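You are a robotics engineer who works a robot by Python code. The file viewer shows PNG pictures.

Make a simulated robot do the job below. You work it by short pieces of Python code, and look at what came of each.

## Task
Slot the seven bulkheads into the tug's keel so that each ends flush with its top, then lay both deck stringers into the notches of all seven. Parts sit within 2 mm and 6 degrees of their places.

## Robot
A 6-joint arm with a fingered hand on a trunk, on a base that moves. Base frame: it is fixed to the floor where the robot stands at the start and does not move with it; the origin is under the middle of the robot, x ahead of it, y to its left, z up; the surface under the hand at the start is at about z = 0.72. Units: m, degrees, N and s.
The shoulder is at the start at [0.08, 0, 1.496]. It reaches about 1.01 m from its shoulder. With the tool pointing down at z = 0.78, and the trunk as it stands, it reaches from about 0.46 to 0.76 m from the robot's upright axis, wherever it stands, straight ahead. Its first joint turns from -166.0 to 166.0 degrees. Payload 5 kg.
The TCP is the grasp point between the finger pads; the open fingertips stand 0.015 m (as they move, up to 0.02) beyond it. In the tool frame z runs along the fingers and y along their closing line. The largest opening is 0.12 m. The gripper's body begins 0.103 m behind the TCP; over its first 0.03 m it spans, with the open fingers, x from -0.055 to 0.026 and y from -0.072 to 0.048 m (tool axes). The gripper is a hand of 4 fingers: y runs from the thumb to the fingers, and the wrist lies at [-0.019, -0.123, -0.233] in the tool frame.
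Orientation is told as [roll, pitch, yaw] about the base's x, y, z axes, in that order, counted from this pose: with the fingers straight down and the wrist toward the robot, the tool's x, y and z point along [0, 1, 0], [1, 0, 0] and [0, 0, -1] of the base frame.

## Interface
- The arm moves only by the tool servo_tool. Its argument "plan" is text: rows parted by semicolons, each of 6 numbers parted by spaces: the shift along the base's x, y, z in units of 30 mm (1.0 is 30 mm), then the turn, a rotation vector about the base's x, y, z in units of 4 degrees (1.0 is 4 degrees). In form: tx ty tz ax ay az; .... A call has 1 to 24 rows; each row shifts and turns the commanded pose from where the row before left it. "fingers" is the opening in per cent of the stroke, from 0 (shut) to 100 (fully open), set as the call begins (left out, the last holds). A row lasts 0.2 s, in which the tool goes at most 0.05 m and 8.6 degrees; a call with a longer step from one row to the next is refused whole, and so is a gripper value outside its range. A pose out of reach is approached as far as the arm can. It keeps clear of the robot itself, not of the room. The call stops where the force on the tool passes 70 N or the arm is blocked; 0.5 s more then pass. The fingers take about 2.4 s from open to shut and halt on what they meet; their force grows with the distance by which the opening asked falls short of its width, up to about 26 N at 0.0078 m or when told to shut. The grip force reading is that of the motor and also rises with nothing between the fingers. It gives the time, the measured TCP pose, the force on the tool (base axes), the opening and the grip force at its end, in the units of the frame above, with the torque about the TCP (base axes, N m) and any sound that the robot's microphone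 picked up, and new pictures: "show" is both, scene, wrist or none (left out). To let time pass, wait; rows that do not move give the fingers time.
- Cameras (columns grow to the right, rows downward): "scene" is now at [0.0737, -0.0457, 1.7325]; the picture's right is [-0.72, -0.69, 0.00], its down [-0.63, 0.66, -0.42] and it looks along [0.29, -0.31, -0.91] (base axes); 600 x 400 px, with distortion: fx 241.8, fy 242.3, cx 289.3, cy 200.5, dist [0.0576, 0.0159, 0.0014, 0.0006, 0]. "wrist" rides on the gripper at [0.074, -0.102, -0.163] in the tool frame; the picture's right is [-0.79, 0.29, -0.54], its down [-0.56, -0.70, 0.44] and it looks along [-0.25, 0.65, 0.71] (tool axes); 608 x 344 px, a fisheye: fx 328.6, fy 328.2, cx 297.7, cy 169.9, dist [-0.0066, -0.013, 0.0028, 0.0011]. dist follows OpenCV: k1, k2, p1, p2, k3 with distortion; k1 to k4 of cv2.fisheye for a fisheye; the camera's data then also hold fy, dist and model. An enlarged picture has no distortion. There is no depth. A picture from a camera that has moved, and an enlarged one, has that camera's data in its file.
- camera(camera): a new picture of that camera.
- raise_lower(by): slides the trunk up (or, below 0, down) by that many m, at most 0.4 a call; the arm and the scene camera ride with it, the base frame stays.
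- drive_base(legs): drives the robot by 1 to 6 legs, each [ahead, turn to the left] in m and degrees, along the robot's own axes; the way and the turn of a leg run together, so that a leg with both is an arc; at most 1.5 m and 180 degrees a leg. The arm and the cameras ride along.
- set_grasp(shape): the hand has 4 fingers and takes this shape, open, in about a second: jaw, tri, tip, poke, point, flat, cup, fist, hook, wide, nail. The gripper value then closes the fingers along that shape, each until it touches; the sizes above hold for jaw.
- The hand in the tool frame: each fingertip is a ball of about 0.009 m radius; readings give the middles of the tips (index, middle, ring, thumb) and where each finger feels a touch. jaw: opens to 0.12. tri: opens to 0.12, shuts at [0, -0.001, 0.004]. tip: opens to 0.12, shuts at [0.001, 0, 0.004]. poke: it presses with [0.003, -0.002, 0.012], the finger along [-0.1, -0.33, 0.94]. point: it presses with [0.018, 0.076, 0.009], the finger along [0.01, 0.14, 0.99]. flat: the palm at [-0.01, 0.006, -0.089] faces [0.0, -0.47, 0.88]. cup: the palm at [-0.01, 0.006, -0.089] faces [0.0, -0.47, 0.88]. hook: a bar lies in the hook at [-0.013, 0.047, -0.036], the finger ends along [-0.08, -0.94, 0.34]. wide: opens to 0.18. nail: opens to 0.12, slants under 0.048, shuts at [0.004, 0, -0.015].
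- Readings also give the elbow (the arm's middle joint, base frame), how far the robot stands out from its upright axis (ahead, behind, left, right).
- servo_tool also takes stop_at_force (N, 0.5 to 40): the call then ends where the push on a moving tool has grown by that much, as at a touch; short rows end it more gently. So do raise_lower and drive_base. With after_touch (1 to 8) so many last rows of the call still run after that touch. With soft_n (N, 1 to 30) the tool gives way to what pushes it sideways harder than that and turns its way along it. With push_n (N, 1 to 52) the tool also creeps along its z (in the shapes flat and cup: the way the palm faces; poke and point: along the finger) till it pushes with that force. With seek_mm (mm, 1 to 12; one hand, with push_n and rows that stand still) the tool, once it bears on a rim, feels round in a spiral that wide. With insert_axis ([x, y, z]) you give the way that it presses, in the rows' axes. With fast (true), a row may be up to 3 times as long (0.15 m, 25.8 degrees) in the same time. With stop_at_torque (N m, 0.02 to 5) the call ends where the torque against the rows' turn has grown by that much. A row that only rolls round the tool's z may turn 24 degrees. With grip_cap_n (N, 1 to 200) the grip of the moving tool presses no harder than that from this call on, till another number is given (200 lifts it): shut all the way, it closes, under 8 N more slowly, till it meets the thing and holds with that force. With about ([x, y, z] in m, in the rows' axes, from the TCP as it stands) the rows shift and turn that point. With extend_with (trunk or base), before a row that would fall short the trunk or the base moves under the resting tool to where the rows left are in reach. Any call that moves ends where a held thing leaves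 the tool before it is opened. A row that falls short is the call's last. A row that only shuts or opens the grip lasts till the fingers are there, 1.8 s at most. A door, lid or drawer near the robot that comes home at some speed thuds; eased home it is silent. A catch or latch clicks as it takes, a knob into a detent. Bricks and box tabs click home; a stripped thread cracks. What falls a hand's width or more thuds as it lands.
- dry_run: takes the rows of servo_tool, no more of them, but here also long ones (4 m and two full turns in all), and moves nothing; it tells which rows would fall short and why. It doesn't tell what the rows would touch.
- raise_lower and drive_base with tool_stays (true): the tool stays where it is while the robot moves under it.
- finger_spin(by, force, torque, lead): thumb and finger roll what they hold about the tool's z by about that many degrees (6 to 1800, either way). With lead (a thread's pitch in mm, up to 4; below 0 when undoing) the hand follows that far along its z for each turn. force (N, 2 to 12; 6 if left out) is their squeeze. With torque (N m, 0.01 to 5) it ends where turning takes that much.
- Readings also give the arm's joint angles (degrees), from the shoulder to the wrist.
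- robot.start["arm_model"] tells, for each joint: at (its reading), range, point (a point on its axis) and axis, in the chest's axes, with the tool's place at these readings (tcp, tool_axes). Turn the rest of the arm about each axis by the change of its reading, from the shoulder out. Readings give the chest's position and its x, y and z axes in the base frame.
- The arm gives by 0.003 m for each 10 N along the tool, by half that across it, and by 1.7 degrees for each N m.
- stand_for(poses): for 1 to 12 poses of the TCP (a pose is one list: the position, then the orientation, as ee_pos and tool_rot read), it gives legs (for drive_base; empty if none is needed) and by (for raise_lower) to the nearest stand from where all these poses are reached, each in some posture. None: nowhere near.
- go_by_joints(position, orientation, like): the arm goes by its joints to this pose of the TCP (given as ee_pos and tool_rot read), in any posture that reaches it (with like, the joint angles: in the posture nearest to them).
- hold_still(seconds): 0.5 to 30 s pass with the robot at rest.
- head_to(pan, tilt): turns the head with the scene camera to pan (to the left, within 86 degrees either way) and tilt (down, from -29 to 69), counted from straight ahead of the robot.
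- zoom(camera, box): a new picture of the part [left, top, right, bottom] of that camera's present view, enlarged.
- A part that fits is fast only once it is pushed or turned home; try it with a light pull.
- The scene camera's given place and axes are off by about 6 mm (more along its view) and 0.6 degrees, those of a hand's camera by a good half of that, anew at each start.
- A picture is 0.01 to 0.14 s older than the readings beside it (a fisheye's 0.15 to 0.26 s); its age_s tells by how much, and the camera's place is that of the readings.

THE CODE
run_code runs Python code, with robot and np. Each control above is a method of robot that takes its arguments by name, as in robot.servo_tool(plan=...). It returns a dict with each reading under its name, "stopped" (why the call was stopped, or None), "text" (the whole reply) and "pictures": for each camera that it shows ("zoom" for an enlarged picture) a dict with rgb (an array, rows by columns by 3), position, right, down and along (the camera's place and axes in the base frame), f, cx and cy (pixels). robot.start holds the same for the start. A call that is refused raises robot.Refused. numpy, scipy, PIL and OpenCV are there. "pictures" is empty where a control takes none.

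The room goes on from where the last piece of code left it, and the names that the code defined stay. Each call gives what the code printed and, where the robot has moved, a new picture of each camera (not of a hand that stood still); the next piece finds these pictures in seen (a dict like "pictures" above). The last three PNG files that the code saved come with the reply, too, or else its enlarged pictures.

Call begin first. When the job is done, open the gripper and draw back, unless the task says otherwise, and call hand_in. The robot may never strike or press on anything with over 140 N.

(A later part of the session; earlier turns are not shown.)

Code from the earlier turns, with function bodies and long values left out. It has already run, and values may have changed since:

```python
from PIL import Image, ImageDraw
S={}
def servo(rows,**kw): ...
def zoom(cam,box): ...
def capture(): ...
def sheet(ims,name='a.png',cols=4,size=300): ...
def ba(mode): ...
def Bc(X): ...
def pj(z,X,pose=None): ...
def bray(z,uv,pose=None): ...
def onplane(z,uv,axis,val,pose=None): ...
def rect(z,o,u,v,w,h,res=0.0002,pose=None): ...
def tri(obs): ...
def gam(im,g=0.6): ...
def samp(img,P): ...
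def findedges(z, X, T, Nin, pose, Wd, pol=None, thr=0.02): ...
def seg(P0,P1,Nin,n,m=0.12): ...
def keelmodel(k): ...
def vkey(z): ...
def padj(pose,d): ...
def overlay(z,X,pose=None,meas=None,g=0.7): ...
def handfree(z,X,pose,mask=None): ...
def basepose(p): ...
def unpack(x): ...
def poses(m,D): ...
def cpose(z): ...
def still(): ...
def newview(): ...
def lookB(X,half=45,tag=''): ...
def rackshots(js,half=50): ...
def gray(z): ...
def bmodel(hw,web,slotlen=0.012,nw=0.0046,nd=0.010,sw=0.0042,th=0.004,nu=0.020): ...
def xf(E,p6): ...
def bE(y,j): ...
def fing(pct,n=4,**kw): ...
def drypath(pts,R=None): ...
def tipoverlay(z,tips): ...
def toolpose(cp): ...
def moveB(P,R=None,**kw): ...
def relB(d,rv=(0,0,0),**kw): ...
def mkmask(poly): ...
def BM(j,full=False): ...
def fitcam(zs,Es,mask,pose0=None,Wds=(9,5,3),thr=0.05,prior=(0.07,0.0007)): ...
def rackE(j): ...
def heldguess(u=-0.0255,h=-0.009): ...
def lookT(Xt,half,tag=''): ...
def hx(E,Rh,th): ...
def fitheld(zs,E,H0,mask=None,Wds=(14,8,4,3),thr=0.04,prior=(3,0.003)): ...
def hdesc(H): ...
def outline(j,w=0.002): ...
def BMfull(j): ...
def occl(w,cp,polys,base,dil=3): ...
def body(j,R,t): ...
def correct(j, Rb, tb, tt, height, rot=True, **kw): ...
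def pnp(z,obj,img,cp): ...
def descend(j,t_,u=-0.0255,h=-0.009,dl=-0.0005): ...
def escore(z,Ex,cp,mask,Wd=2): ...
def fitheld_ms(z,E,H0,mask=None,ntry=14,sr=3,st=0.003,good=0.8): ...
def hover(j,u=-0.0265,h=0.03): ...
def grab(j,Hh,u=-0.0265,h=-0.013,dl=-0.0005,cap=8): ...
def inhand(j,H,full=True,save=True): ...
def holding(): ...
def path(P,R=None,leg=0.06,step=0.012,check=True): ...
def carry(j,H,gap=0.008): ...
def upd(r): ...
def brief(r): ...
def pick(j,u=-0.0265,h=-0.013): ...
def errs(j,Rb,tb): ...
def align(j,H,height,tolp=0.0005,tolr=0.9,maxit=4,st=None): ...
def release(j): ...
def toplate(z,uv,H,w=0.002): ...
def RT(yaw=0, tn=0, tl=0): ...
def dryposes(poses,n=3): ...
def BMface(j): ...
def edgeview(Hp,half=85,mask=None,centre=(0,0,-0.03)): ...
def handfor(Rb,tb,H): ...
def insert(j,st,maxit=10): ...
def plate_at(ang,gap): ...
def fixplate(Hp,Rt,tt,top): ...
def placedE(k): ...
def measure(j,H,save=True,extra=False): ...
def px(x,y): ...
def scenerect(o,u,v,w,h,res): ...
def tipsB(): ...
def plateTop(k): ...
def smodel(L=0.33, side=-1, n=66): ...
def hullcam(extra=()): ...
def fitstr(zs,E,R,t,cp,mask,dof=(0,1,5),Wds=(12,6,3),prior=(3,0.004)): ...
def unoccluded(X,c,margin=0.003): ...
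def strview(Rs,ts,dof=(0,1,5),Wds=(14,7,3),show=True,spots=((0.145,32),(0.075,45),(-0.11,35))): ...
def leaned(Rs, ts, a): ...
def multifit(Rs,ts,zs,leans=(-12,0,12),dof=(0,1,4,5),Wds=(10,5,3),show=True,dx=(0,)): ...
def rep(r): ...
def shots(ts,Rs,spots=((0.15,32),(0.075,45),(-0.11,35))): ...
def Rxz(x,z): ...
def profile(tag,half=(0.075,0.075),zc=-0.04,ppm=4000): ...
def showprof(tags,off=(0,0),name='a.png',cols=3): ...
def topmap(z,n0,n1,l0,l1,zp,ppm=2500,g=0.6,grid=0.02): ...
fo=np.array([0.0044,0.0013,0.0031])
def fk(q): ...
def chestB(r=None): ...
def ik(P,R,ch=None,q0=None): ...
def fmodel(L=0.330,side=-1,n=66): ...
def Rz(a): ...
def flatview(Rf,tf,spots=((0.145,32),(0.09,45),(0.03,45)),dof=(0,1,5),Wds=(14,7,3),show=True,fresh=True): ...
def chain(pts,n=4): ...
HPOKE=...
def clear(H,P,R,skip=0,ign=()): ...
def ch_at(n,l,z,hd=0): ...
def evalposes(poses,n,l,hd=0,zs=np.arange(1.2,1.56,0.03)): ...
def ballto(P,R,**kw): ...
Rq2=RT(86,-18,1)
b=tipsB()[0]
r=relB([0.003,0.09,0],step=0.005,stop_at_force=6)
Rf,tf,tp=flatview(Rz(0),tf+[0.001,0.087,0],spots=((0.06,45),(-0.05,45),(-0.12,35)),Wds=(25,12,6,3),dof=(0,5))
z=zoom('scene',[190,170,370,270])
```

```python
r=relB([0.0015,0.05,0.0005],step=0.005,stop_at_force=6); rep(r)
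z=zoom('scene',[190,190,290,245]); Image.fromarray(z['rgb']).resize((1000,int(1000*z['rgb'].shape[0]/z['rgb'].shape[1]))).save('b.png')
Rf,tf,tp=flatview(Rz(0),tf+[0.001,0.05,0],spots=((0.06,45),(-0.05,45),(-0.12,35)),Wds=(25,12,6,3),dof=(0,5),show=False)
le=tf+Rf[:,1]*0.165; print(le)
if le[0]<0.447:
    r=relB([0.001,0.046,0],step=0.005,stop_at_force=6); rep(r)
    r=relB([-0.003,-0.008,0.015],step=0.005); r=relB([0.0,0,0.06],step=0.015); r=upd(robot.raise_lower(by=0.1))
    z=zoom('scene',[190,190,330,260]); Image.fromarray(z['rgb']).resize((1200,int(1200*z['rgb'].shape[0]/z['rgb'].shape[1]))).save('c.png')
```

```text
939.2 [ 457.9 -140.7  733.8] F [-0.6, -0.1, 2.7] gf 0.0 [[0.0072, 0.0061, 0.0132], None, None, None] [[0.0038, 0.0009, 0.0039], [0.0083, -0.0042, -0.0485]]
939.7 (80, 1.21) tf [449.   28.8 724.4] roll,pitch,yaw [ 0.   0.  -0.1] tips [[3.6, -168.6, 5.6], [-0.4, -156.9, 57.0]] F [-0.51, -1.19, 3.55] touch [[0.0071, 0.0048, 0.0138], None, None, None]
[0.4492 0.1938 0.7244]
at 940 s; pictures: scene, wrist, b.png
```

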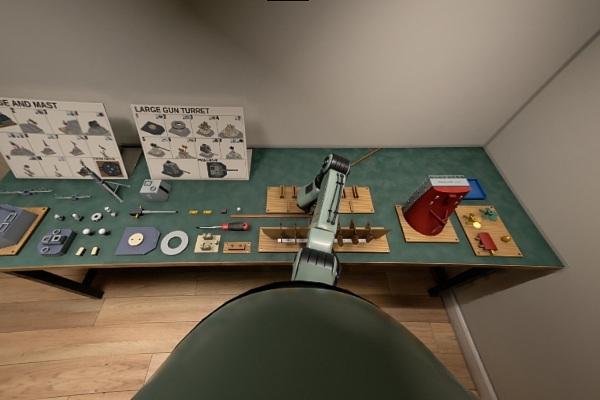

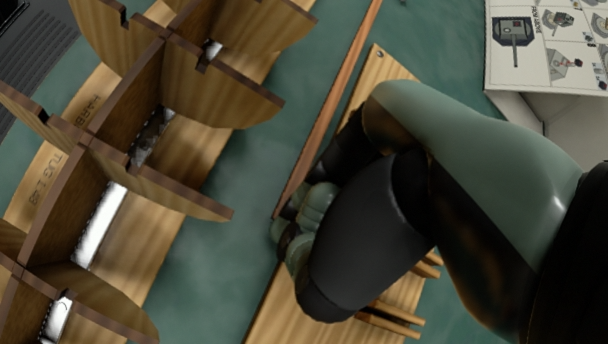

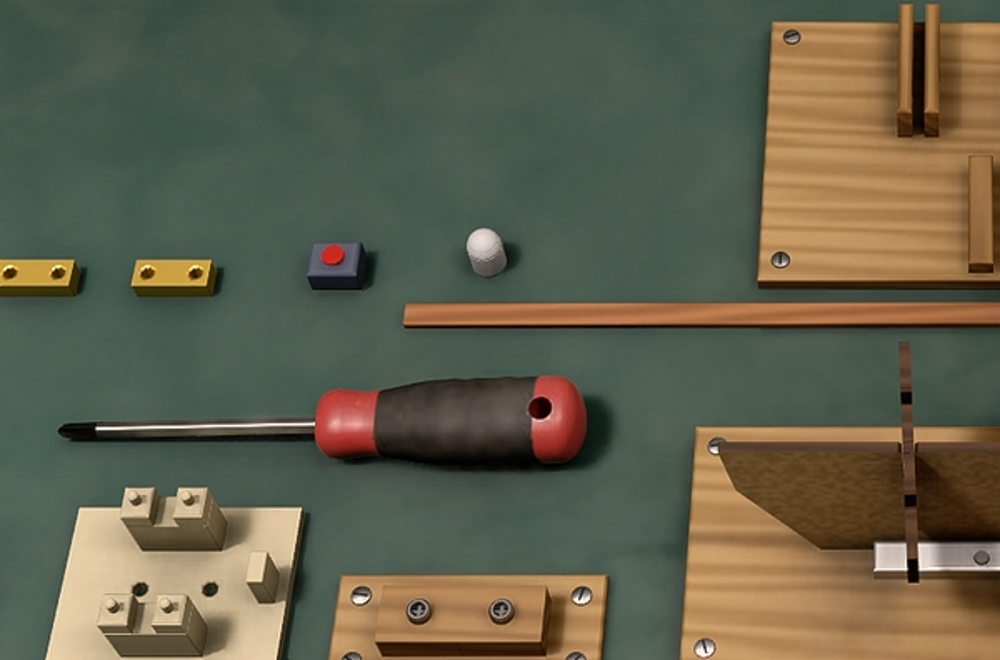

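```python
r=relB([-0.001,0.046,0.0005],step=0.005,stop_at_force=6); rep(r)
r=relB([-0.003,-0.008,0.015],step=0.005); r=relB([0.0,0,0.04],step=0.015); r=upd(robot.raise_lower(by=0.12)); print(brief(r),r['chest position'])
z=zoom('scene',[190,190,330,260]); Image.fromarray(z['rgb']).resize((1200,int(1200*z['rgb'].shape[0]/z['rgb'].shape[1]))).save('c.png')
```

```text
942.2 [455.8 -95.9 733.9] F [0.7, -0.6, 3.0] gf 0.0 [[0.007, 0.0058, 0.014], None, None, None] [[0.0038, 0.0009, 0.0039], [0.0083, -0.0042, -0.0485]]
t=946.5 B=[ 453.4 -105.3  907.8] rot=[-0.3, 18.1, 76.1] F=[0.2, -0.1, 0.0] M=[0.04, 0.01, 0.02] w=0.0 gf=0.0 [-0.1586, -0.0076, 1.4488]
at 947 s; pictures: scene, wrist, c.png
```

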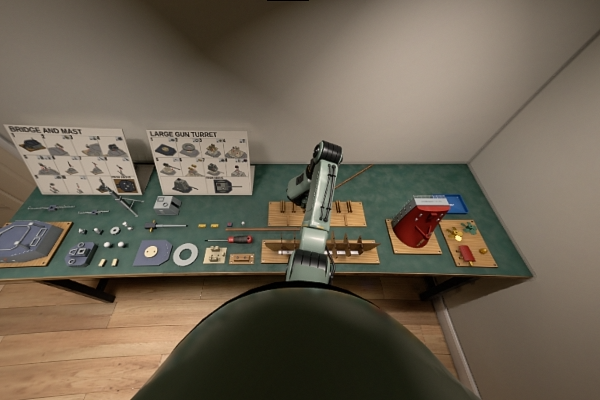

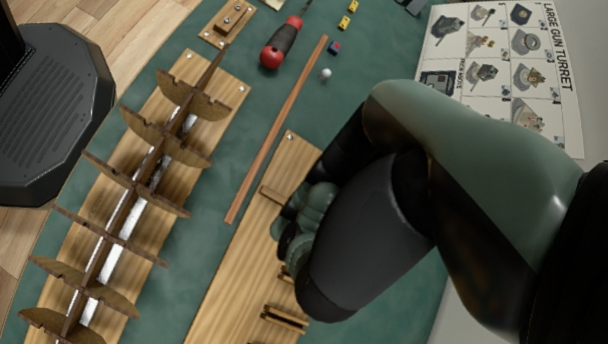

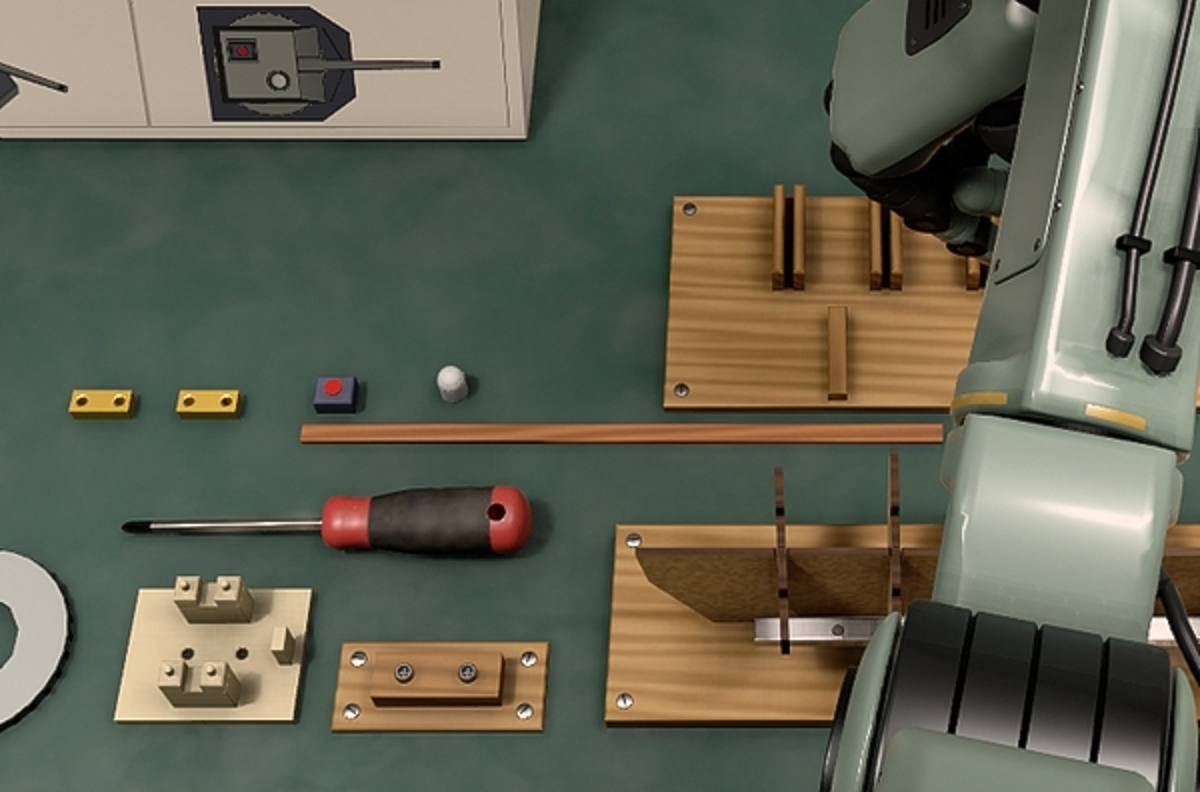

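```python
Rn=RT(-2)
print(ik((0.448,0.073,0.72),Rn)[:3],ik((0.448,0.073,0.88),Rn)[:3],ik((0.32,-0.143,0.81),Rn)[:3])
r=moveB((0.45,0.0,0.89),RT(30),step=0.025,astep=6)
r=moveB((0.449,0.073,0.86),Rn,step=0.025,astep=6); print(brief(r),r['joint angles'])
r=upd(robot.set_grasp(shape='nail')); r=fing(11,n=12,grip_cap_n=5); rep(r)
r=moveB((0.449,0.073,0.76),Rn,step=0.015,stop_at_force=4); rep(r)
Rf=Rz(0); tf=np.array([0.4485,0.077,0.7244])
Rf,tf,tp=flatview(Rf,tf,spots=((0.15,35),(0.06,45),(-0.14,40)),Wds=(20,10,5,3))
print('ends',(tf+Rf[:,1]*0.165).round(4),(tf-Rf[:,1]*0.165).round(4))
Image.fromarray(S['w']['rgb']).resize((1216,688)).save('b.png')
```

```text
(array([-14.,   6.,   0.,  74., -13., -45.,  21.]), 0.0, 70) (array([-14.,   5.,   0., 103.,  -9., -72.,  15.]), 0.0, 43) (array([ 24., -12.,   0., 108.,  15., -63., -25.]), 0.0, 39)
t=950.6 B=[447.8  69.7 858. ] rot=[-0.3, 0.2, -11.8] F=[0.6, 0.5, -0.2] M=[0.01, 0.02, -0.06] w=0.0 gf=0.1 [-13.2, 4.9, 0.0, 99.3, -9.6, -68.7, 15.2]
956.9 [449.3  69.2 859.3] F [0.08, 0.07, 0.09] gf 0.2 None [[0.0056, 0.0166, -0.0153], [0.0032, -0.0177, -0.0165]]
961.3 [449.   73.6 759.8] F [0.6, 0.2, 0.1] gf 0.2 None [[0.0056, 0.0166, -0.0153], [0.0032, -0.0177, -0.0165]]
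961.8 (50, 0.28) tf [447.9  74.5 724.4] roll,pitch,yaw [0. 0. 0.] tips [[17.1, 4.8, 51.3], [-17.3, 3.5, 52.3]] F [0.07, -0.1, 0.13] touch None
ends [0.4478 0.2395 0.7244] [ 0.448  -0.0905  0.7244]
at 962 s; pictures: scene, wrist, a.png, b.png
```

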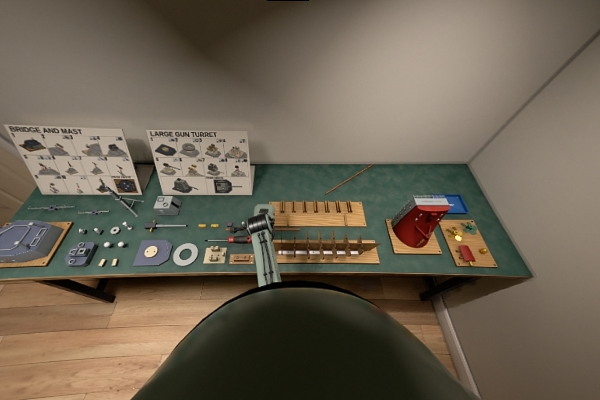

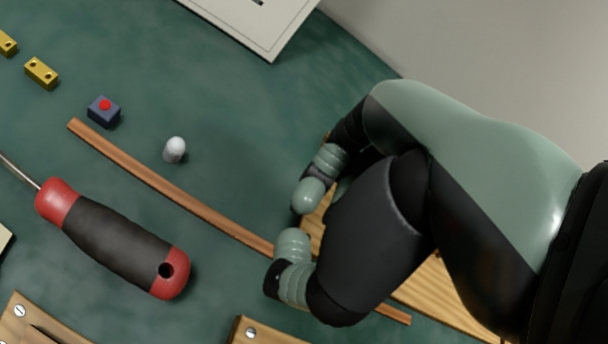

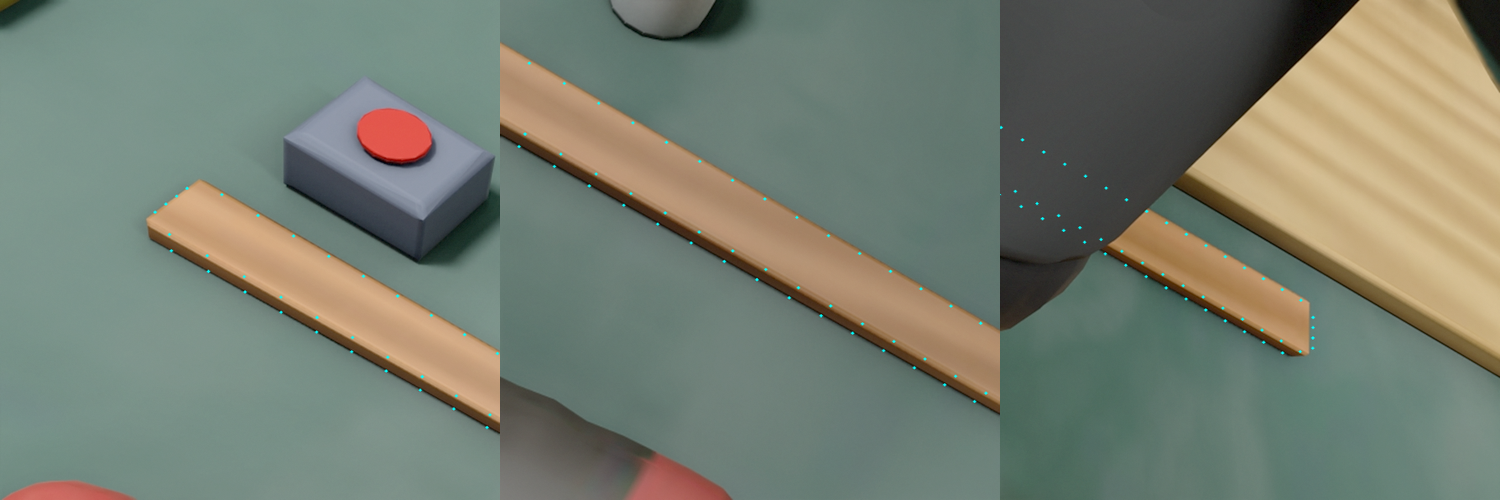

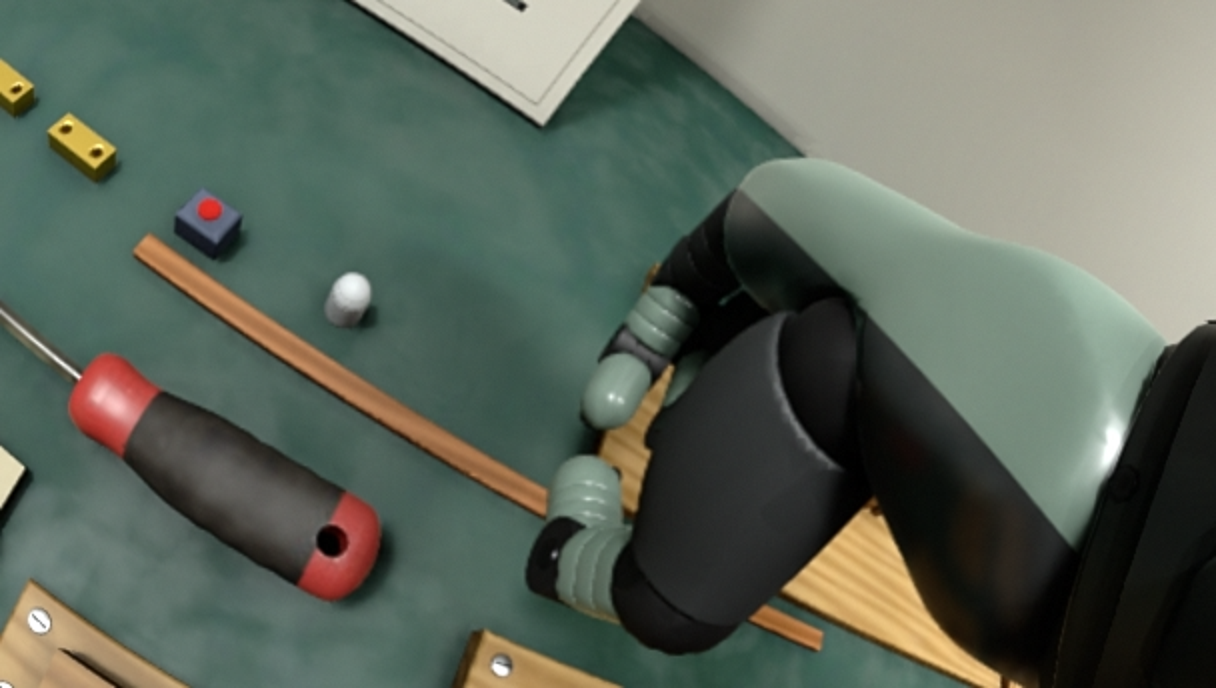

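```python
r=relB([0,-0.003,-0.04],step=0.008,stop_at_force=3); rep(r)
Rf,tf,tp=flatview(Rf,tf,spots=((0.15,35),(0.04,45),(0.0,35)),Wds=(10,5,3),dof=(0,1,5))
d=-tp.mean(0); print(d)
r=relB([d[0],d[1],-0.001],step=0.002,stop_at_force=3); rep(r)
r=relB([0,0,-0.008],step=0.001,stop_at_force=3); rep(r)
Rf,tf,tp=flatview(Rf,tf,spots=((0.15,35),(0.04,45),(0.0,35)),Wds=(10,5,3),dof=(0,1,5))
```

```text
963.8 [448.6  72.1 718.9] F [0.3, -0.7, -0.2] gf 0.0 None [[0.0056, 0.0166, -0.0153], [0.0032, -0.0177, -0.0165]]
964.4 (42, 0.21) tf [447.4  74.7 724.4] roll,pitch,yaw [0. 0. 0.] tips [[17.4, 2.8, 10.4], [-17.0, 1.5, 11.5]] F [-0.02, 0.28, -0.26] touch None
[-0.0002 -0.0021 -0.011 ]
965.1 [449.   68.3 718.5] F [0.0, 0.5, 0.9] gf 0.0 None [[0.0056, 0.0166, -0.0153], [0.0032, -0.0177, -0.0165]]
  !! 967.1 stopped in row 7: the force on the tool changed by as much as was asked; the commanded pos {}
967.1 [448.9  69.3 713.5] F [0.3, -1.0, 1.3] gf 0.0 [[0.009, 0.0097, -0.0055], None, None, None] [[0.0041, 0.016, -0.0156], [0.0032, -0.0177, -0.0165]]
967.6 (34, 0.1) tf [447.7  74.3 724.4] roll,pitch,yaw [0. 0. 0.] tips [[16.7, -0.6, 5.4], [-17.1, -0.4, 6.2]] F [-0.74, 0.25, 1.48] touch [[0.0093, 0.01, -0.0063], None, None, None]
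at 968 s; pictures: scene, wrist, a.png
```

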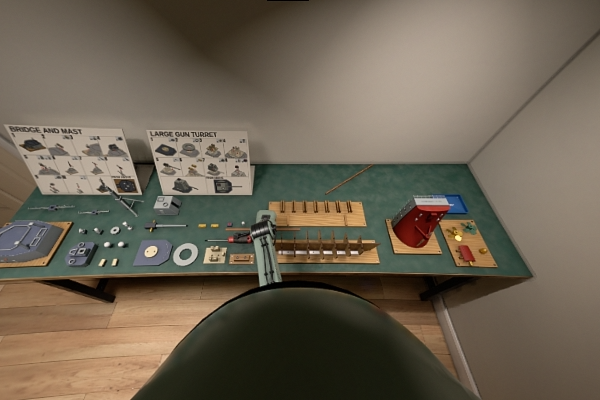

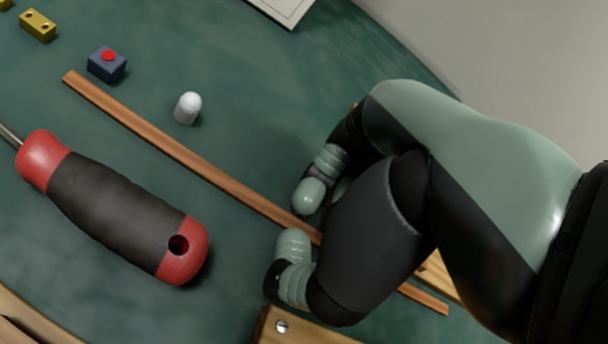

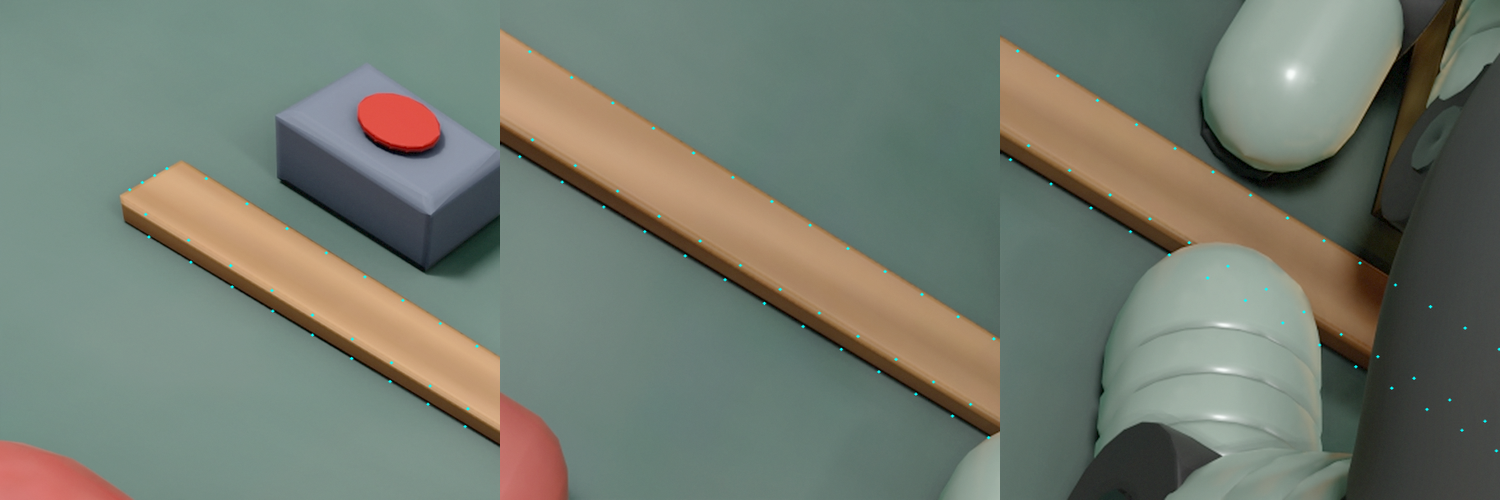

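```python
r=servo([np.zeros(6)]*5,push_n=3); rep(r)
r=servo([np.zeros(6)]*8,fingers=0,grip_cap_n=5,push_n=3); rep(r); print(r['grip_width'])
Rf2,tf2,tp=flatview(Rf,tf,spots=((0.15,35),(0.04,45),(0.0,35)),Wds=(20,10,5,3),dof=(0,1,5)); rep(S['r'])
```

```text
968.9 [449.2  69.3 713.7] F [-0.48, 0.2, 2.81] gf 0.0 [[0.0099, 0.0092, -0.0057], None, None, None] [[0.0041, 0.016, -0.0156], [0.0032, -0.0177, -0.0165]]
971.2 [448.2  69.6 714. ] F [0.24, -0.99, 2.63] gf 5.3 [[0.0041, 0.0059, -0.0069], None, None, [-0.0011, -0.0059, -0.0077]] [[0.0062, 0.011, -0.0162], [0.0025, -0.0125, -0.0166]]
0.0048
971.7 (7, 0.36) tf [446.3  74.3 724.4] roll,pitch,yaw [ 0.   0.  -0.3] tips [[13.0, 1.6, 6.2], [-10.6, -1.4, 6.5]] F [-0.28, -1.25, 3.08] touch [[0.0038, 0.0067, -0.0068], None, None, [-0.0006, -0.0053, -0.008]]
971.7 [448.2  69.6 714. ] F [-0.28, -1.25, 3.08] gf 5.2 [[0.0038, 0.0067, -0.0068], None, None, [-0.0006, -0.0053, -0.008]] [[0.0062, 0.011, -0.0162], [0.0025, -0.0125, -0.0166]]
at 972 s; pictures: scene, wrist, a.png
```

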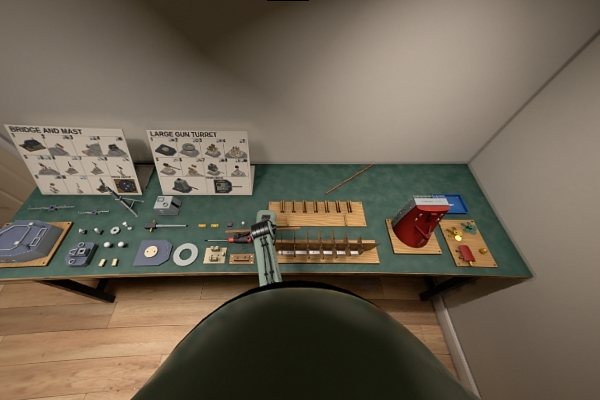

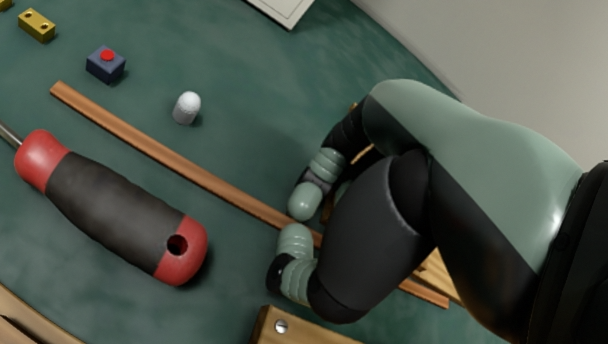

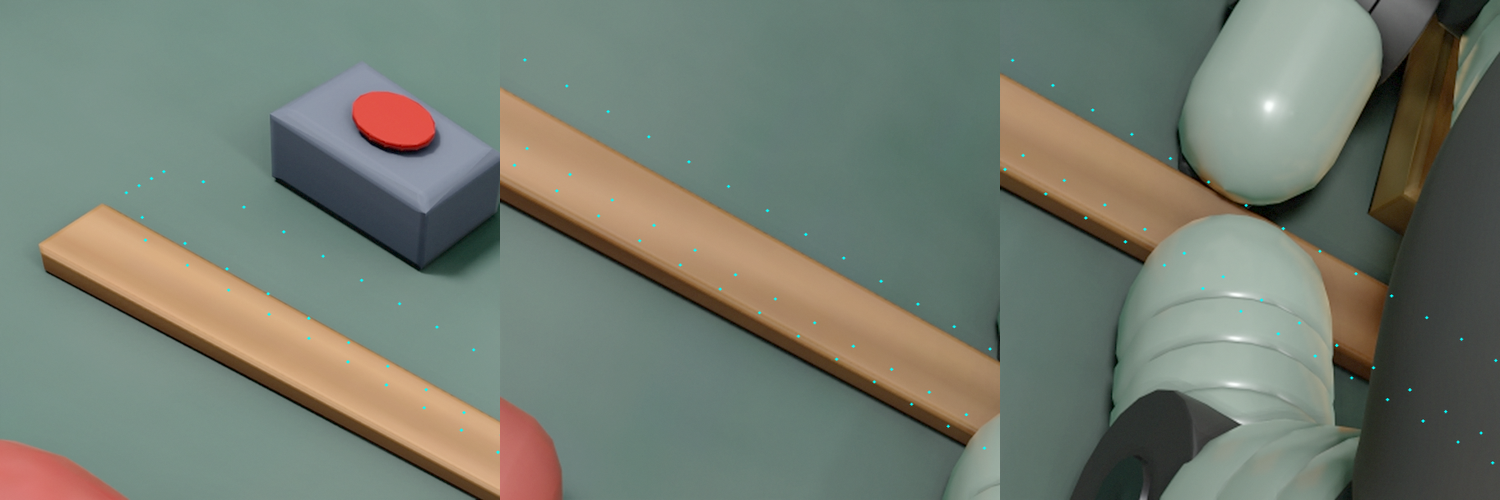

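```python
r=relB([0,0,0.003],step=0.002); rep(r)
r=relB([0,0,0],(0,0,-5),astep=1); rep(r)
Rf2,tf2,tp=flatview(Rz(2.5),tf+[0,0,0.001],spots=((0.15,35),(0.04,45),(-0.14,35)),Wds=(30,15,7,3),dof=(0,1,2,3,5)); rep(S['r'])
```

```text
972.3 [447.7  69.1 715.5] F [0.2, -0.3, 0.2] gf 5.0 [[-0.0002, 0.004, -0.0072], None, None, [-0.0013, -0.0055, -0.0068]] [[0.0055, 0.011, -0.0146], [0.0025, -0.0125, -0.0166]]
973.6 [448.9  68.7 715.9] F [0.3, 0.8, 0.3] gf 5.1 [[0.0001, 0.0045, -0.0068], None, None, [-0.0002, -0.0061, -0.007]] [[0.0055, 0.011, -0.0146], [0.0025, -0.0125, -0.0166]]
974.1 (18, 0.17) tf [446.7  74.5 724.5] roll,pitch,yaw [-5.1 30.8 20.8] tips [[12.0, -1.8, 7.0], [-10.4, 6.3, 6.4]] F [0.05, 0.3, 0.04] touch [[0.0, 0.0038, -0.0074], None, None, [-0.001, -0.0062, -0.0076]]
974.1 [449.   68.7 716. ] F [0.05, 0.3, 0.04] gf 6.1 [[0.0, 0.0038, -0.0074], None, None, [-0.001, -0.0062, -0.0076]] [[0.0055, 0.011, -0.0146], [0.0025, -0.0125, -0.0166]]
at 974 s; pictures: scene, wrist, a.png
```

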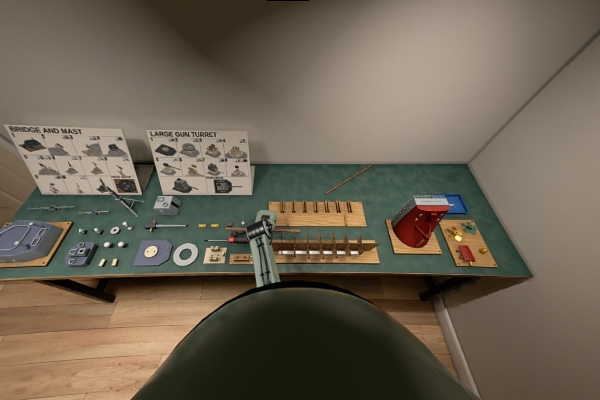

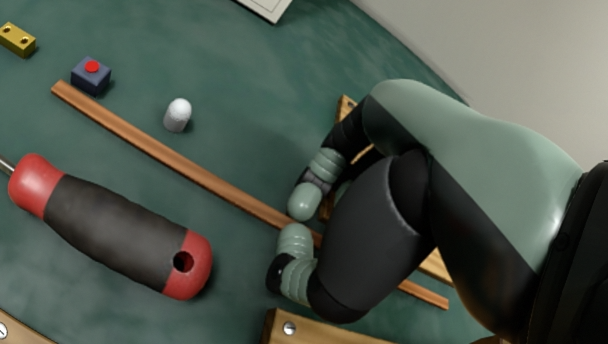

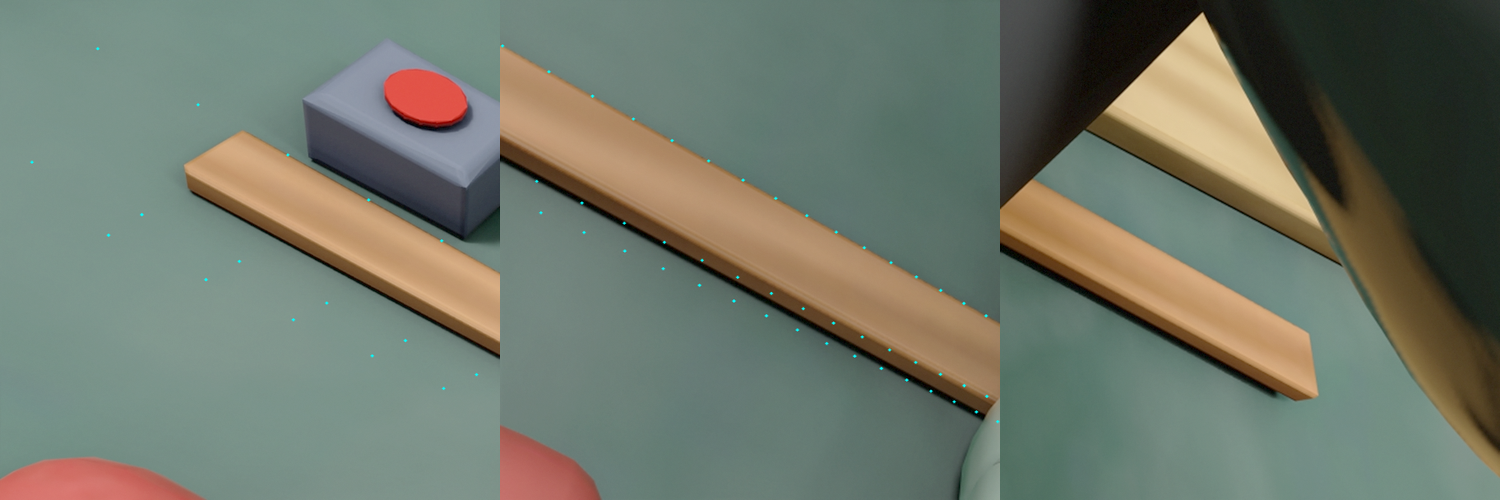

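```python
r=relB([0,0,0.003],(0,0,2),step=0.002,astep=1); rep(r)
def shots3(t,R,spots=((0.15,35),(0.02,30),(-0.15,30))):
    newview(); return [lookB(t+R[:,1]*a,h) for a,h in spots]
zs1=shots3(tf+[0,0,0.004],Rz(1)); rep(S['r'])
r=upd(robot.hold_still(seconds=4)); rep(r)
zs2=shots3(tf+[0,0,0.004],Rz(1)); rep(S['r'])
sheet([gam(z['rgb'],0.6) for z in zs1+zs2],cols=3,size=500)
```

```text
974.7 [447.8  69.1 719. ] F [0.1, -0.3, -0.9] gf 5.4 [[-0.0006, 0.0037, -0.0071], None, None, [-0.0026, -0.0059, -0.0074]] [[0.0055, 0.011, -0.0146], [0.0025, -0.0125, -0.0166]]
975.2 [447.9  69.2 719. ] F [-0.02, 0.27, 0.0] gf 4.6 [[0.0002, 0.0039, -0.0071], None, None, [-0.0021, -0.0059, -0.0069]] [[0.0055, 0.011, -0.0146], [0.0025, -0.0125, -0.0166]]
979.2 [448.   69.2 719. ] F [-0.14, -0.14, -0.05] gf 4.8 [[0.0016, 0.0046, -0.0076], None, None, [-0.0008, -0.006, -0.0061]] [[0.0065, 0.0102, -0.0144], [0.0045, -0.0127, -0.0168]]
979.7 [448.   69.2 719. ] F [0.12, 0.06, 0.0] gf 4.3 [[0.0011, 0.004, -0.0079], None, None, [-0.0011, -0.006, -0.0057]] [[0.0065, 0.0102, -0.0144], [0.0045, -0.0127, -0.0168]]
at 980 s; pictures: scene, wrist, a.png
```

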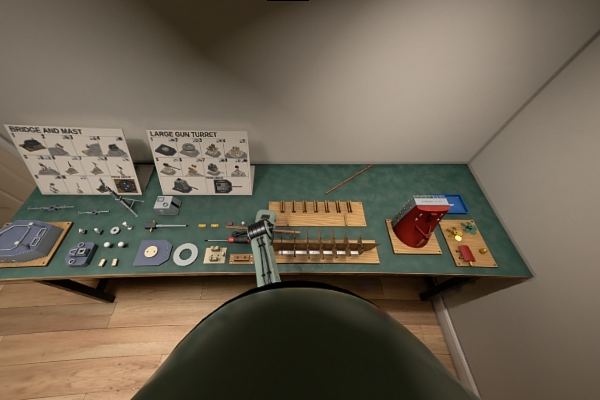

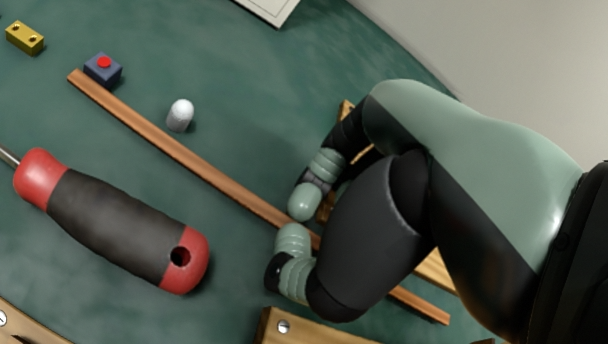

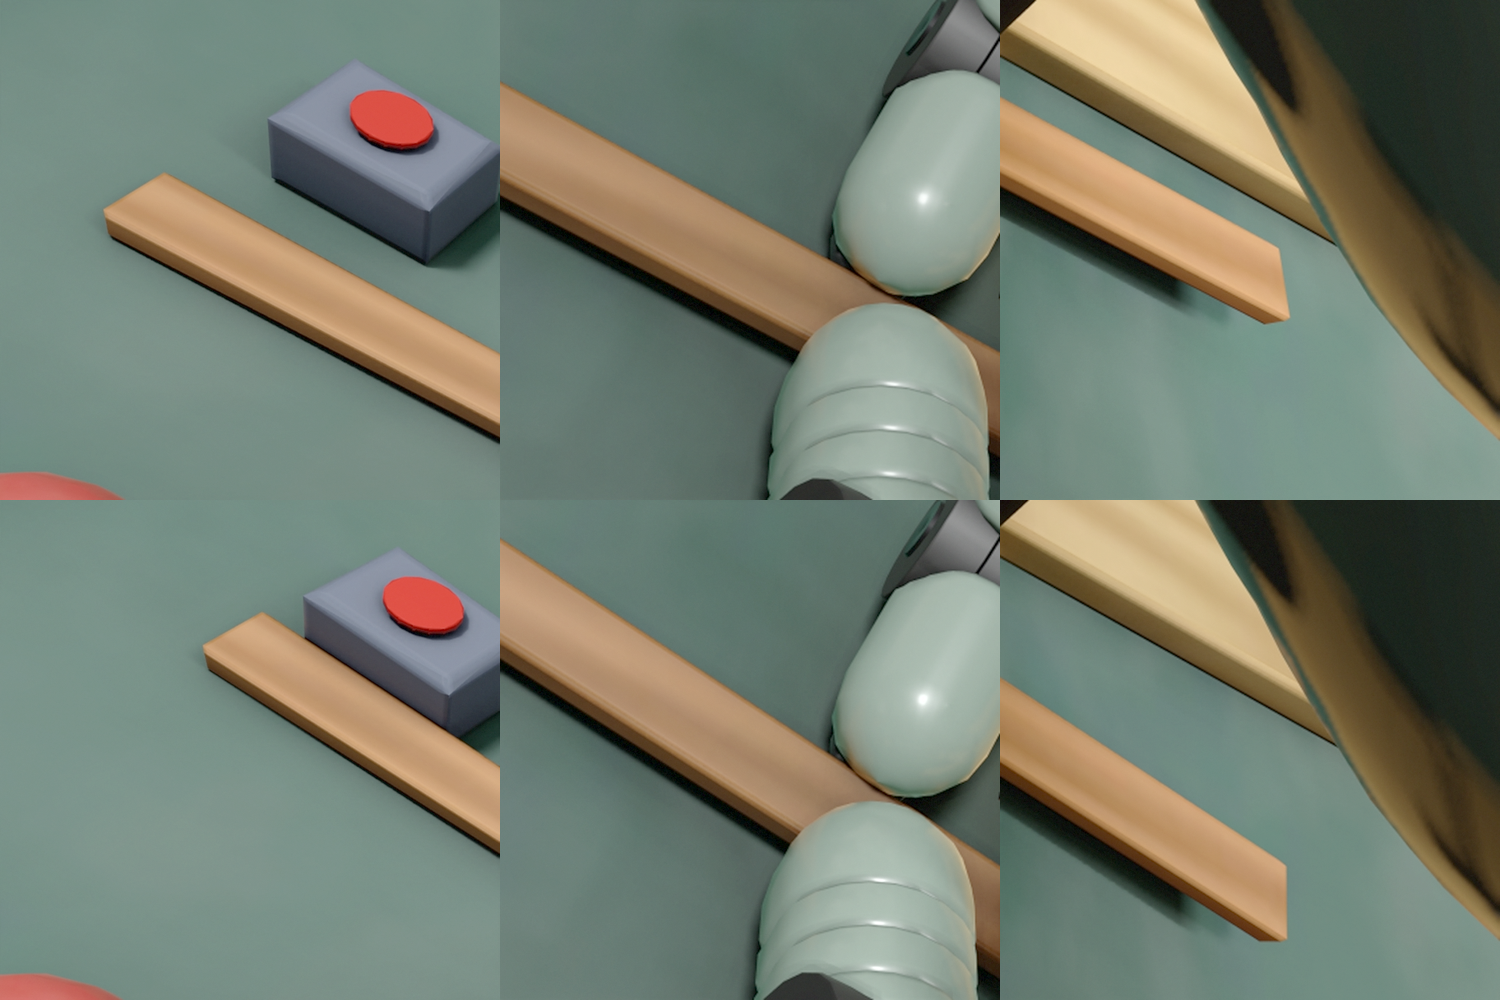

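```python
r=relB([-0.004,0,0.001],(0,0,4),step=0.002,astep=1.5); rep(r)
r=relB([-0.002,0,0.011],step=0.004); rep(r)
zs2=shots3(tf+[-0.006,0,0.012],Rz(1),spots=((0.14,50),(0.02,30),(-0.14,40))); rep(S['r'])
sheet([gam(z['rgb'],0.6) for z in zs2],cols=3,size=500)
z=zoom('scene',[200,200,310,250]); Image.fromarray(z['rgb']).resize((1200,int(1200*z['rgb'].shape[0]/z['rgb'].shape[1]))).save('c.png')
```

```text
980.6 [445.3  69.3 720.8] F [0.0, 0.1, 0.1] gf 5.5 [[0.0007, 0.0044, -0.0075], None, None, [-0.0015, -0.0065, -0.006]] [[0.0065, 0.0102, -0.0144], [0.0045, -0.0127, -0.0168]]
981.4 [441.2  69.5 730.3] F [0.6, -0.5, -0.8] gf 4.5 [[-0.0006, 0.0032, -0.0074], None, None, [-0.0017, -0.005, -0.0066]] [[0.0065, 0.0102, -0.0144], [0.003, -0.0127, -0.0169]]
981.9 [441.5  69.5 730.3] F [-0.49, -0.01, -0.05] gf 5.2 [[-0.0001, 0.0039, -0.0076], None, None, [-0.0016, -0.0063, -0.0065]] [[0.0065, 0.0102, -0.0144], [0.003, -0.0127, -0.0169]]
at 982 s; pictures: scene, wrist, a.png, c.png
```

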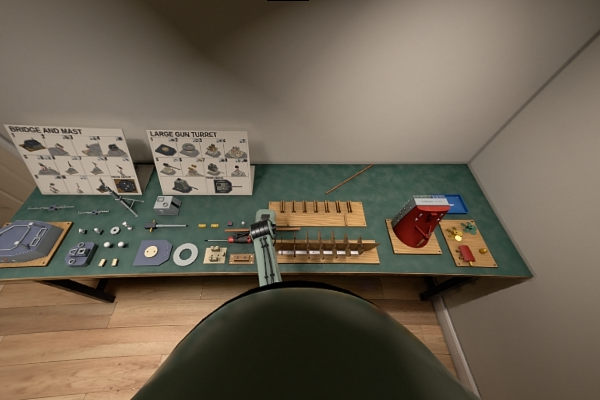

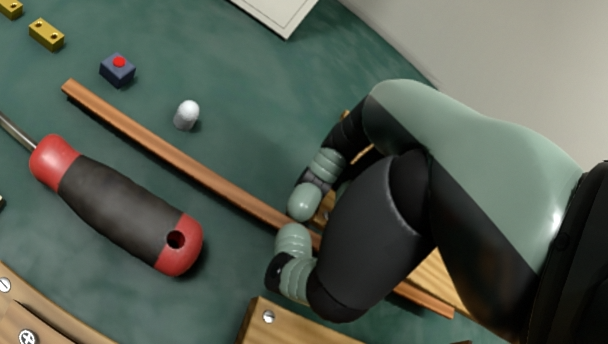

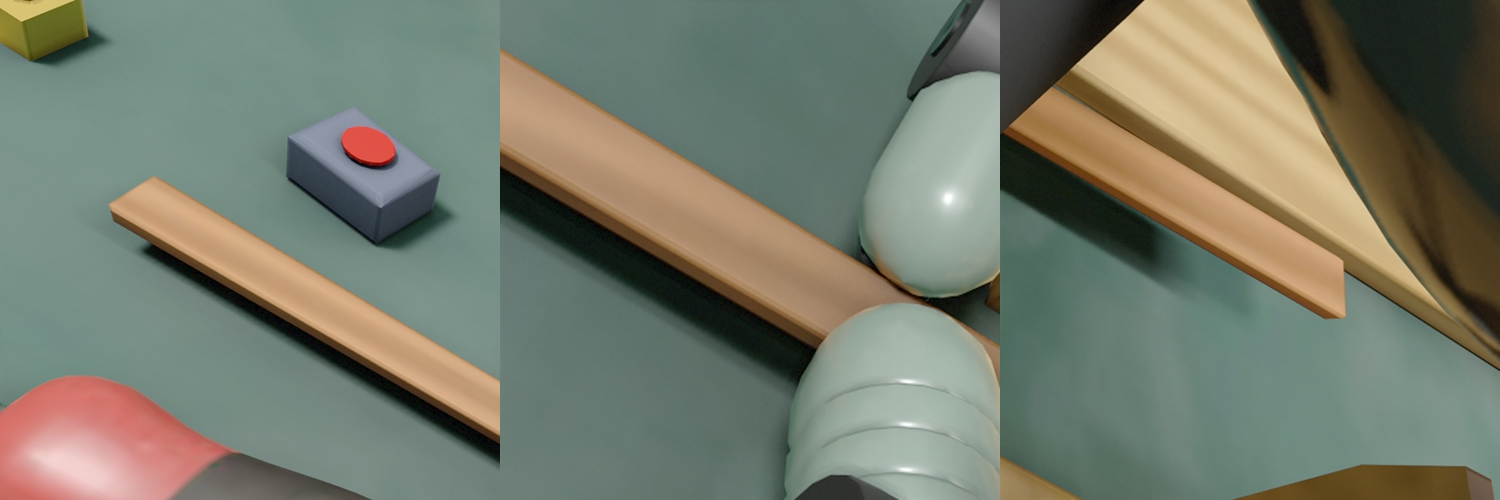

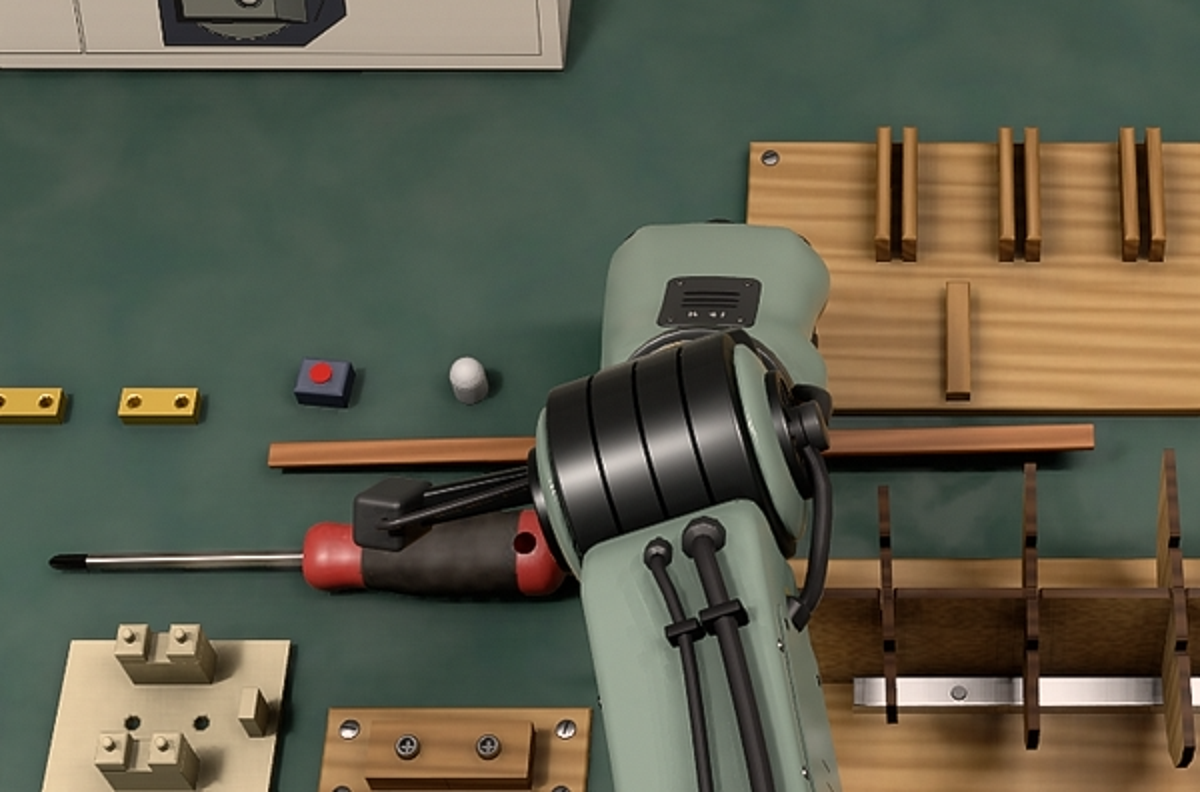

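```python
def held(): 
    t=S['r'].get('touch'); return bool(t) and t[0] is not None and t[3] is not None
def legs(pts,R=None,step=0.012):
    for P in pts:
        r=moveB(P,R,step=step,astep=2); rep(r)
        if r['stopped'] or not held(): print('STOP'); return False
    return True
ok=legs([(0.447,0.068,0.765),(0.48,0.0,0.77),(0.485,-0.168,0.775)],RT(-3))
z=zoom('scene',[250,185,390,265]); Image.fromarray(z['rgb']).resize((1200,int(1200*z['rgb'].shape[0]/z['rgb'].shape[1]))).save('c.png')
```

```text
983.0 [447.5  67.2 765.6] F [0.2, 0.6, -0.3] gf 4.8 [[0.0002, 0.0034, -0.007], None, None, [-0.0007, -0.0064, -0.0059]] [[0.0065, 0.0102, -0.0144], [0.003, -0.0127, -0.0169]]
985.0 [480.1   1.2 770.4] F [-0.5, -0.7, 0.3] gf 5.2 [[-0.0005, 0.0035, -0.0071], None, None, [-0.0014, -0.0059, -0.0064]] [[0.0065, 0.0102, -0.0144], [0.003, -0.0127, -0.0169]]
988.5 [ 483.  -170.3  775.8] F [-0.6, 0.3, 0.3] gf 5.3 [[-0.0001, 0.0039, -0.007], None, None, [-0.0011, -0.006, -0.0061]] [[0.0065, 0.0102, -0.0144], [0.003, -0.0127, -0.0169]]
at 988 s; pictures: scene, wrist, c.png
```

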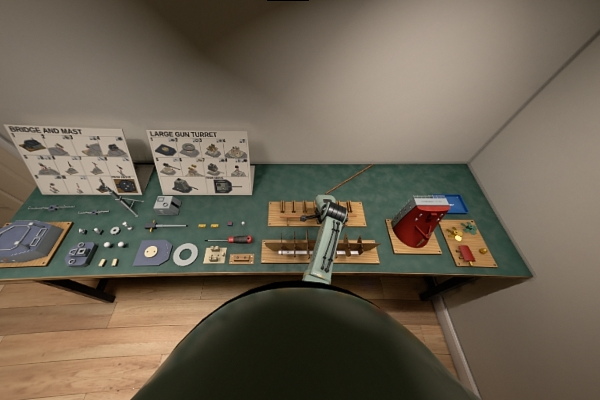

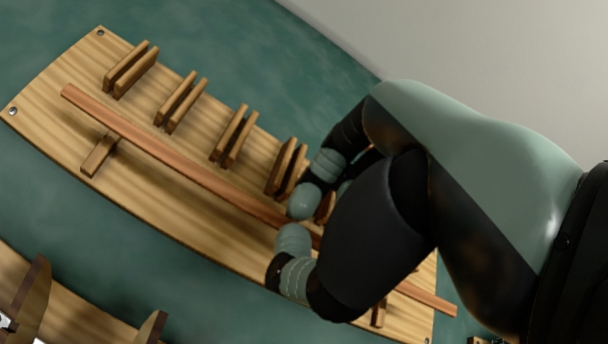

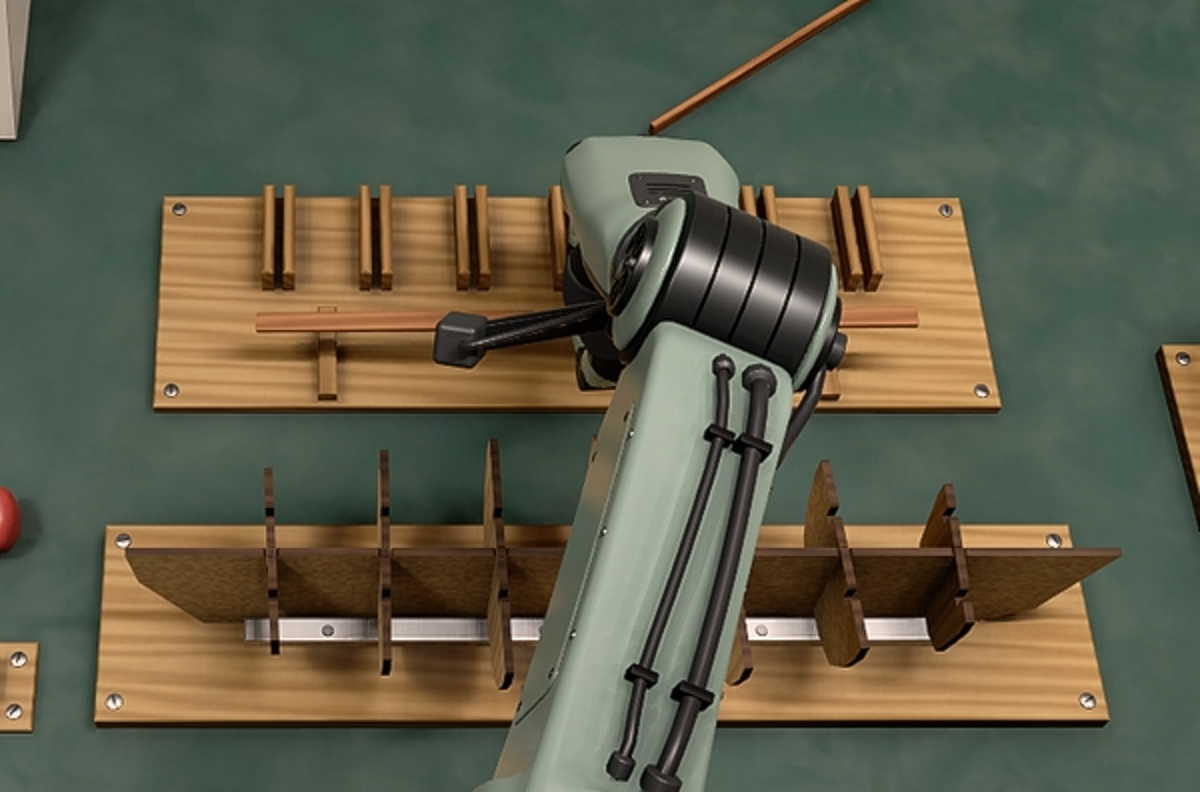

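```python
ok=legs([(0.465,-0.169,0.838),(0.319,-0.170,0.835)],RT(-3))
if ok: ok=legs([(0.319,-0.170,0.822)],RT(-3),step=0.006)
zs2=shots3(np.array([0.318,-0.165,0.832]),Rz(0),spots=((0.14,50),(0.03,40),(-0.14,40))); rep(S['r'])
sheet([gam(z['rgb'],0.6) for z in zs2],cols=3,size=500)
z=zoom('scene',[250,205,400,285]); Image.fromarray(z['rgb']).resize((1200,int(1200*z['rgb'].shape[0]/z['rgb'].shape[1]))).save('c.png')
```

```text
990.2 [ 466.6 -168.7  836.7] F [-0.1, -0.4, -1.6] gf 5.0 [[0.0002, 0.004, -0.0072], None, None, [-0.0026, -0.006, -0.006]] [[0.0065, 0.0102, -0.0144], [0.003, -0.0127, -0.0169]]
993.2 [ 318.  -170.6  835.5] F [0.3, 0.2, 0.2] gf 5.2 [[-0.0005, 0.0059, -0.0057], None, None, [-0.0016, -0.0046, -0.0064]] [[0.0047, 0.0111, -0.0127], [0.003, -0.0127, -0.0169]]
994.1 [ 320.5 -169.9  821.1] F [0.6, -0.4, -0.2] gf 4.6 [[-0.0005, 0.0039, -0.0072], None, None, [-0.0021, -0.006, -0.0061]] [[0.0057, 0.0097, -0.0153], [0.003, -0.0127, -0.0169]]
994.6 [ 320.4 -169.9  821.3] F [0.48, -0.05, -0.14] gf 4.8 [[-0.0005, 0.0039, -0.0068], None, None, [-0.002, -0.006, -0.0073]] [[0.0057, 0.0097, -0.0153], [0.003, -0.0127, -0.0169]]
at 995 s; pictures: scene, wrist, a.png, c.png
```

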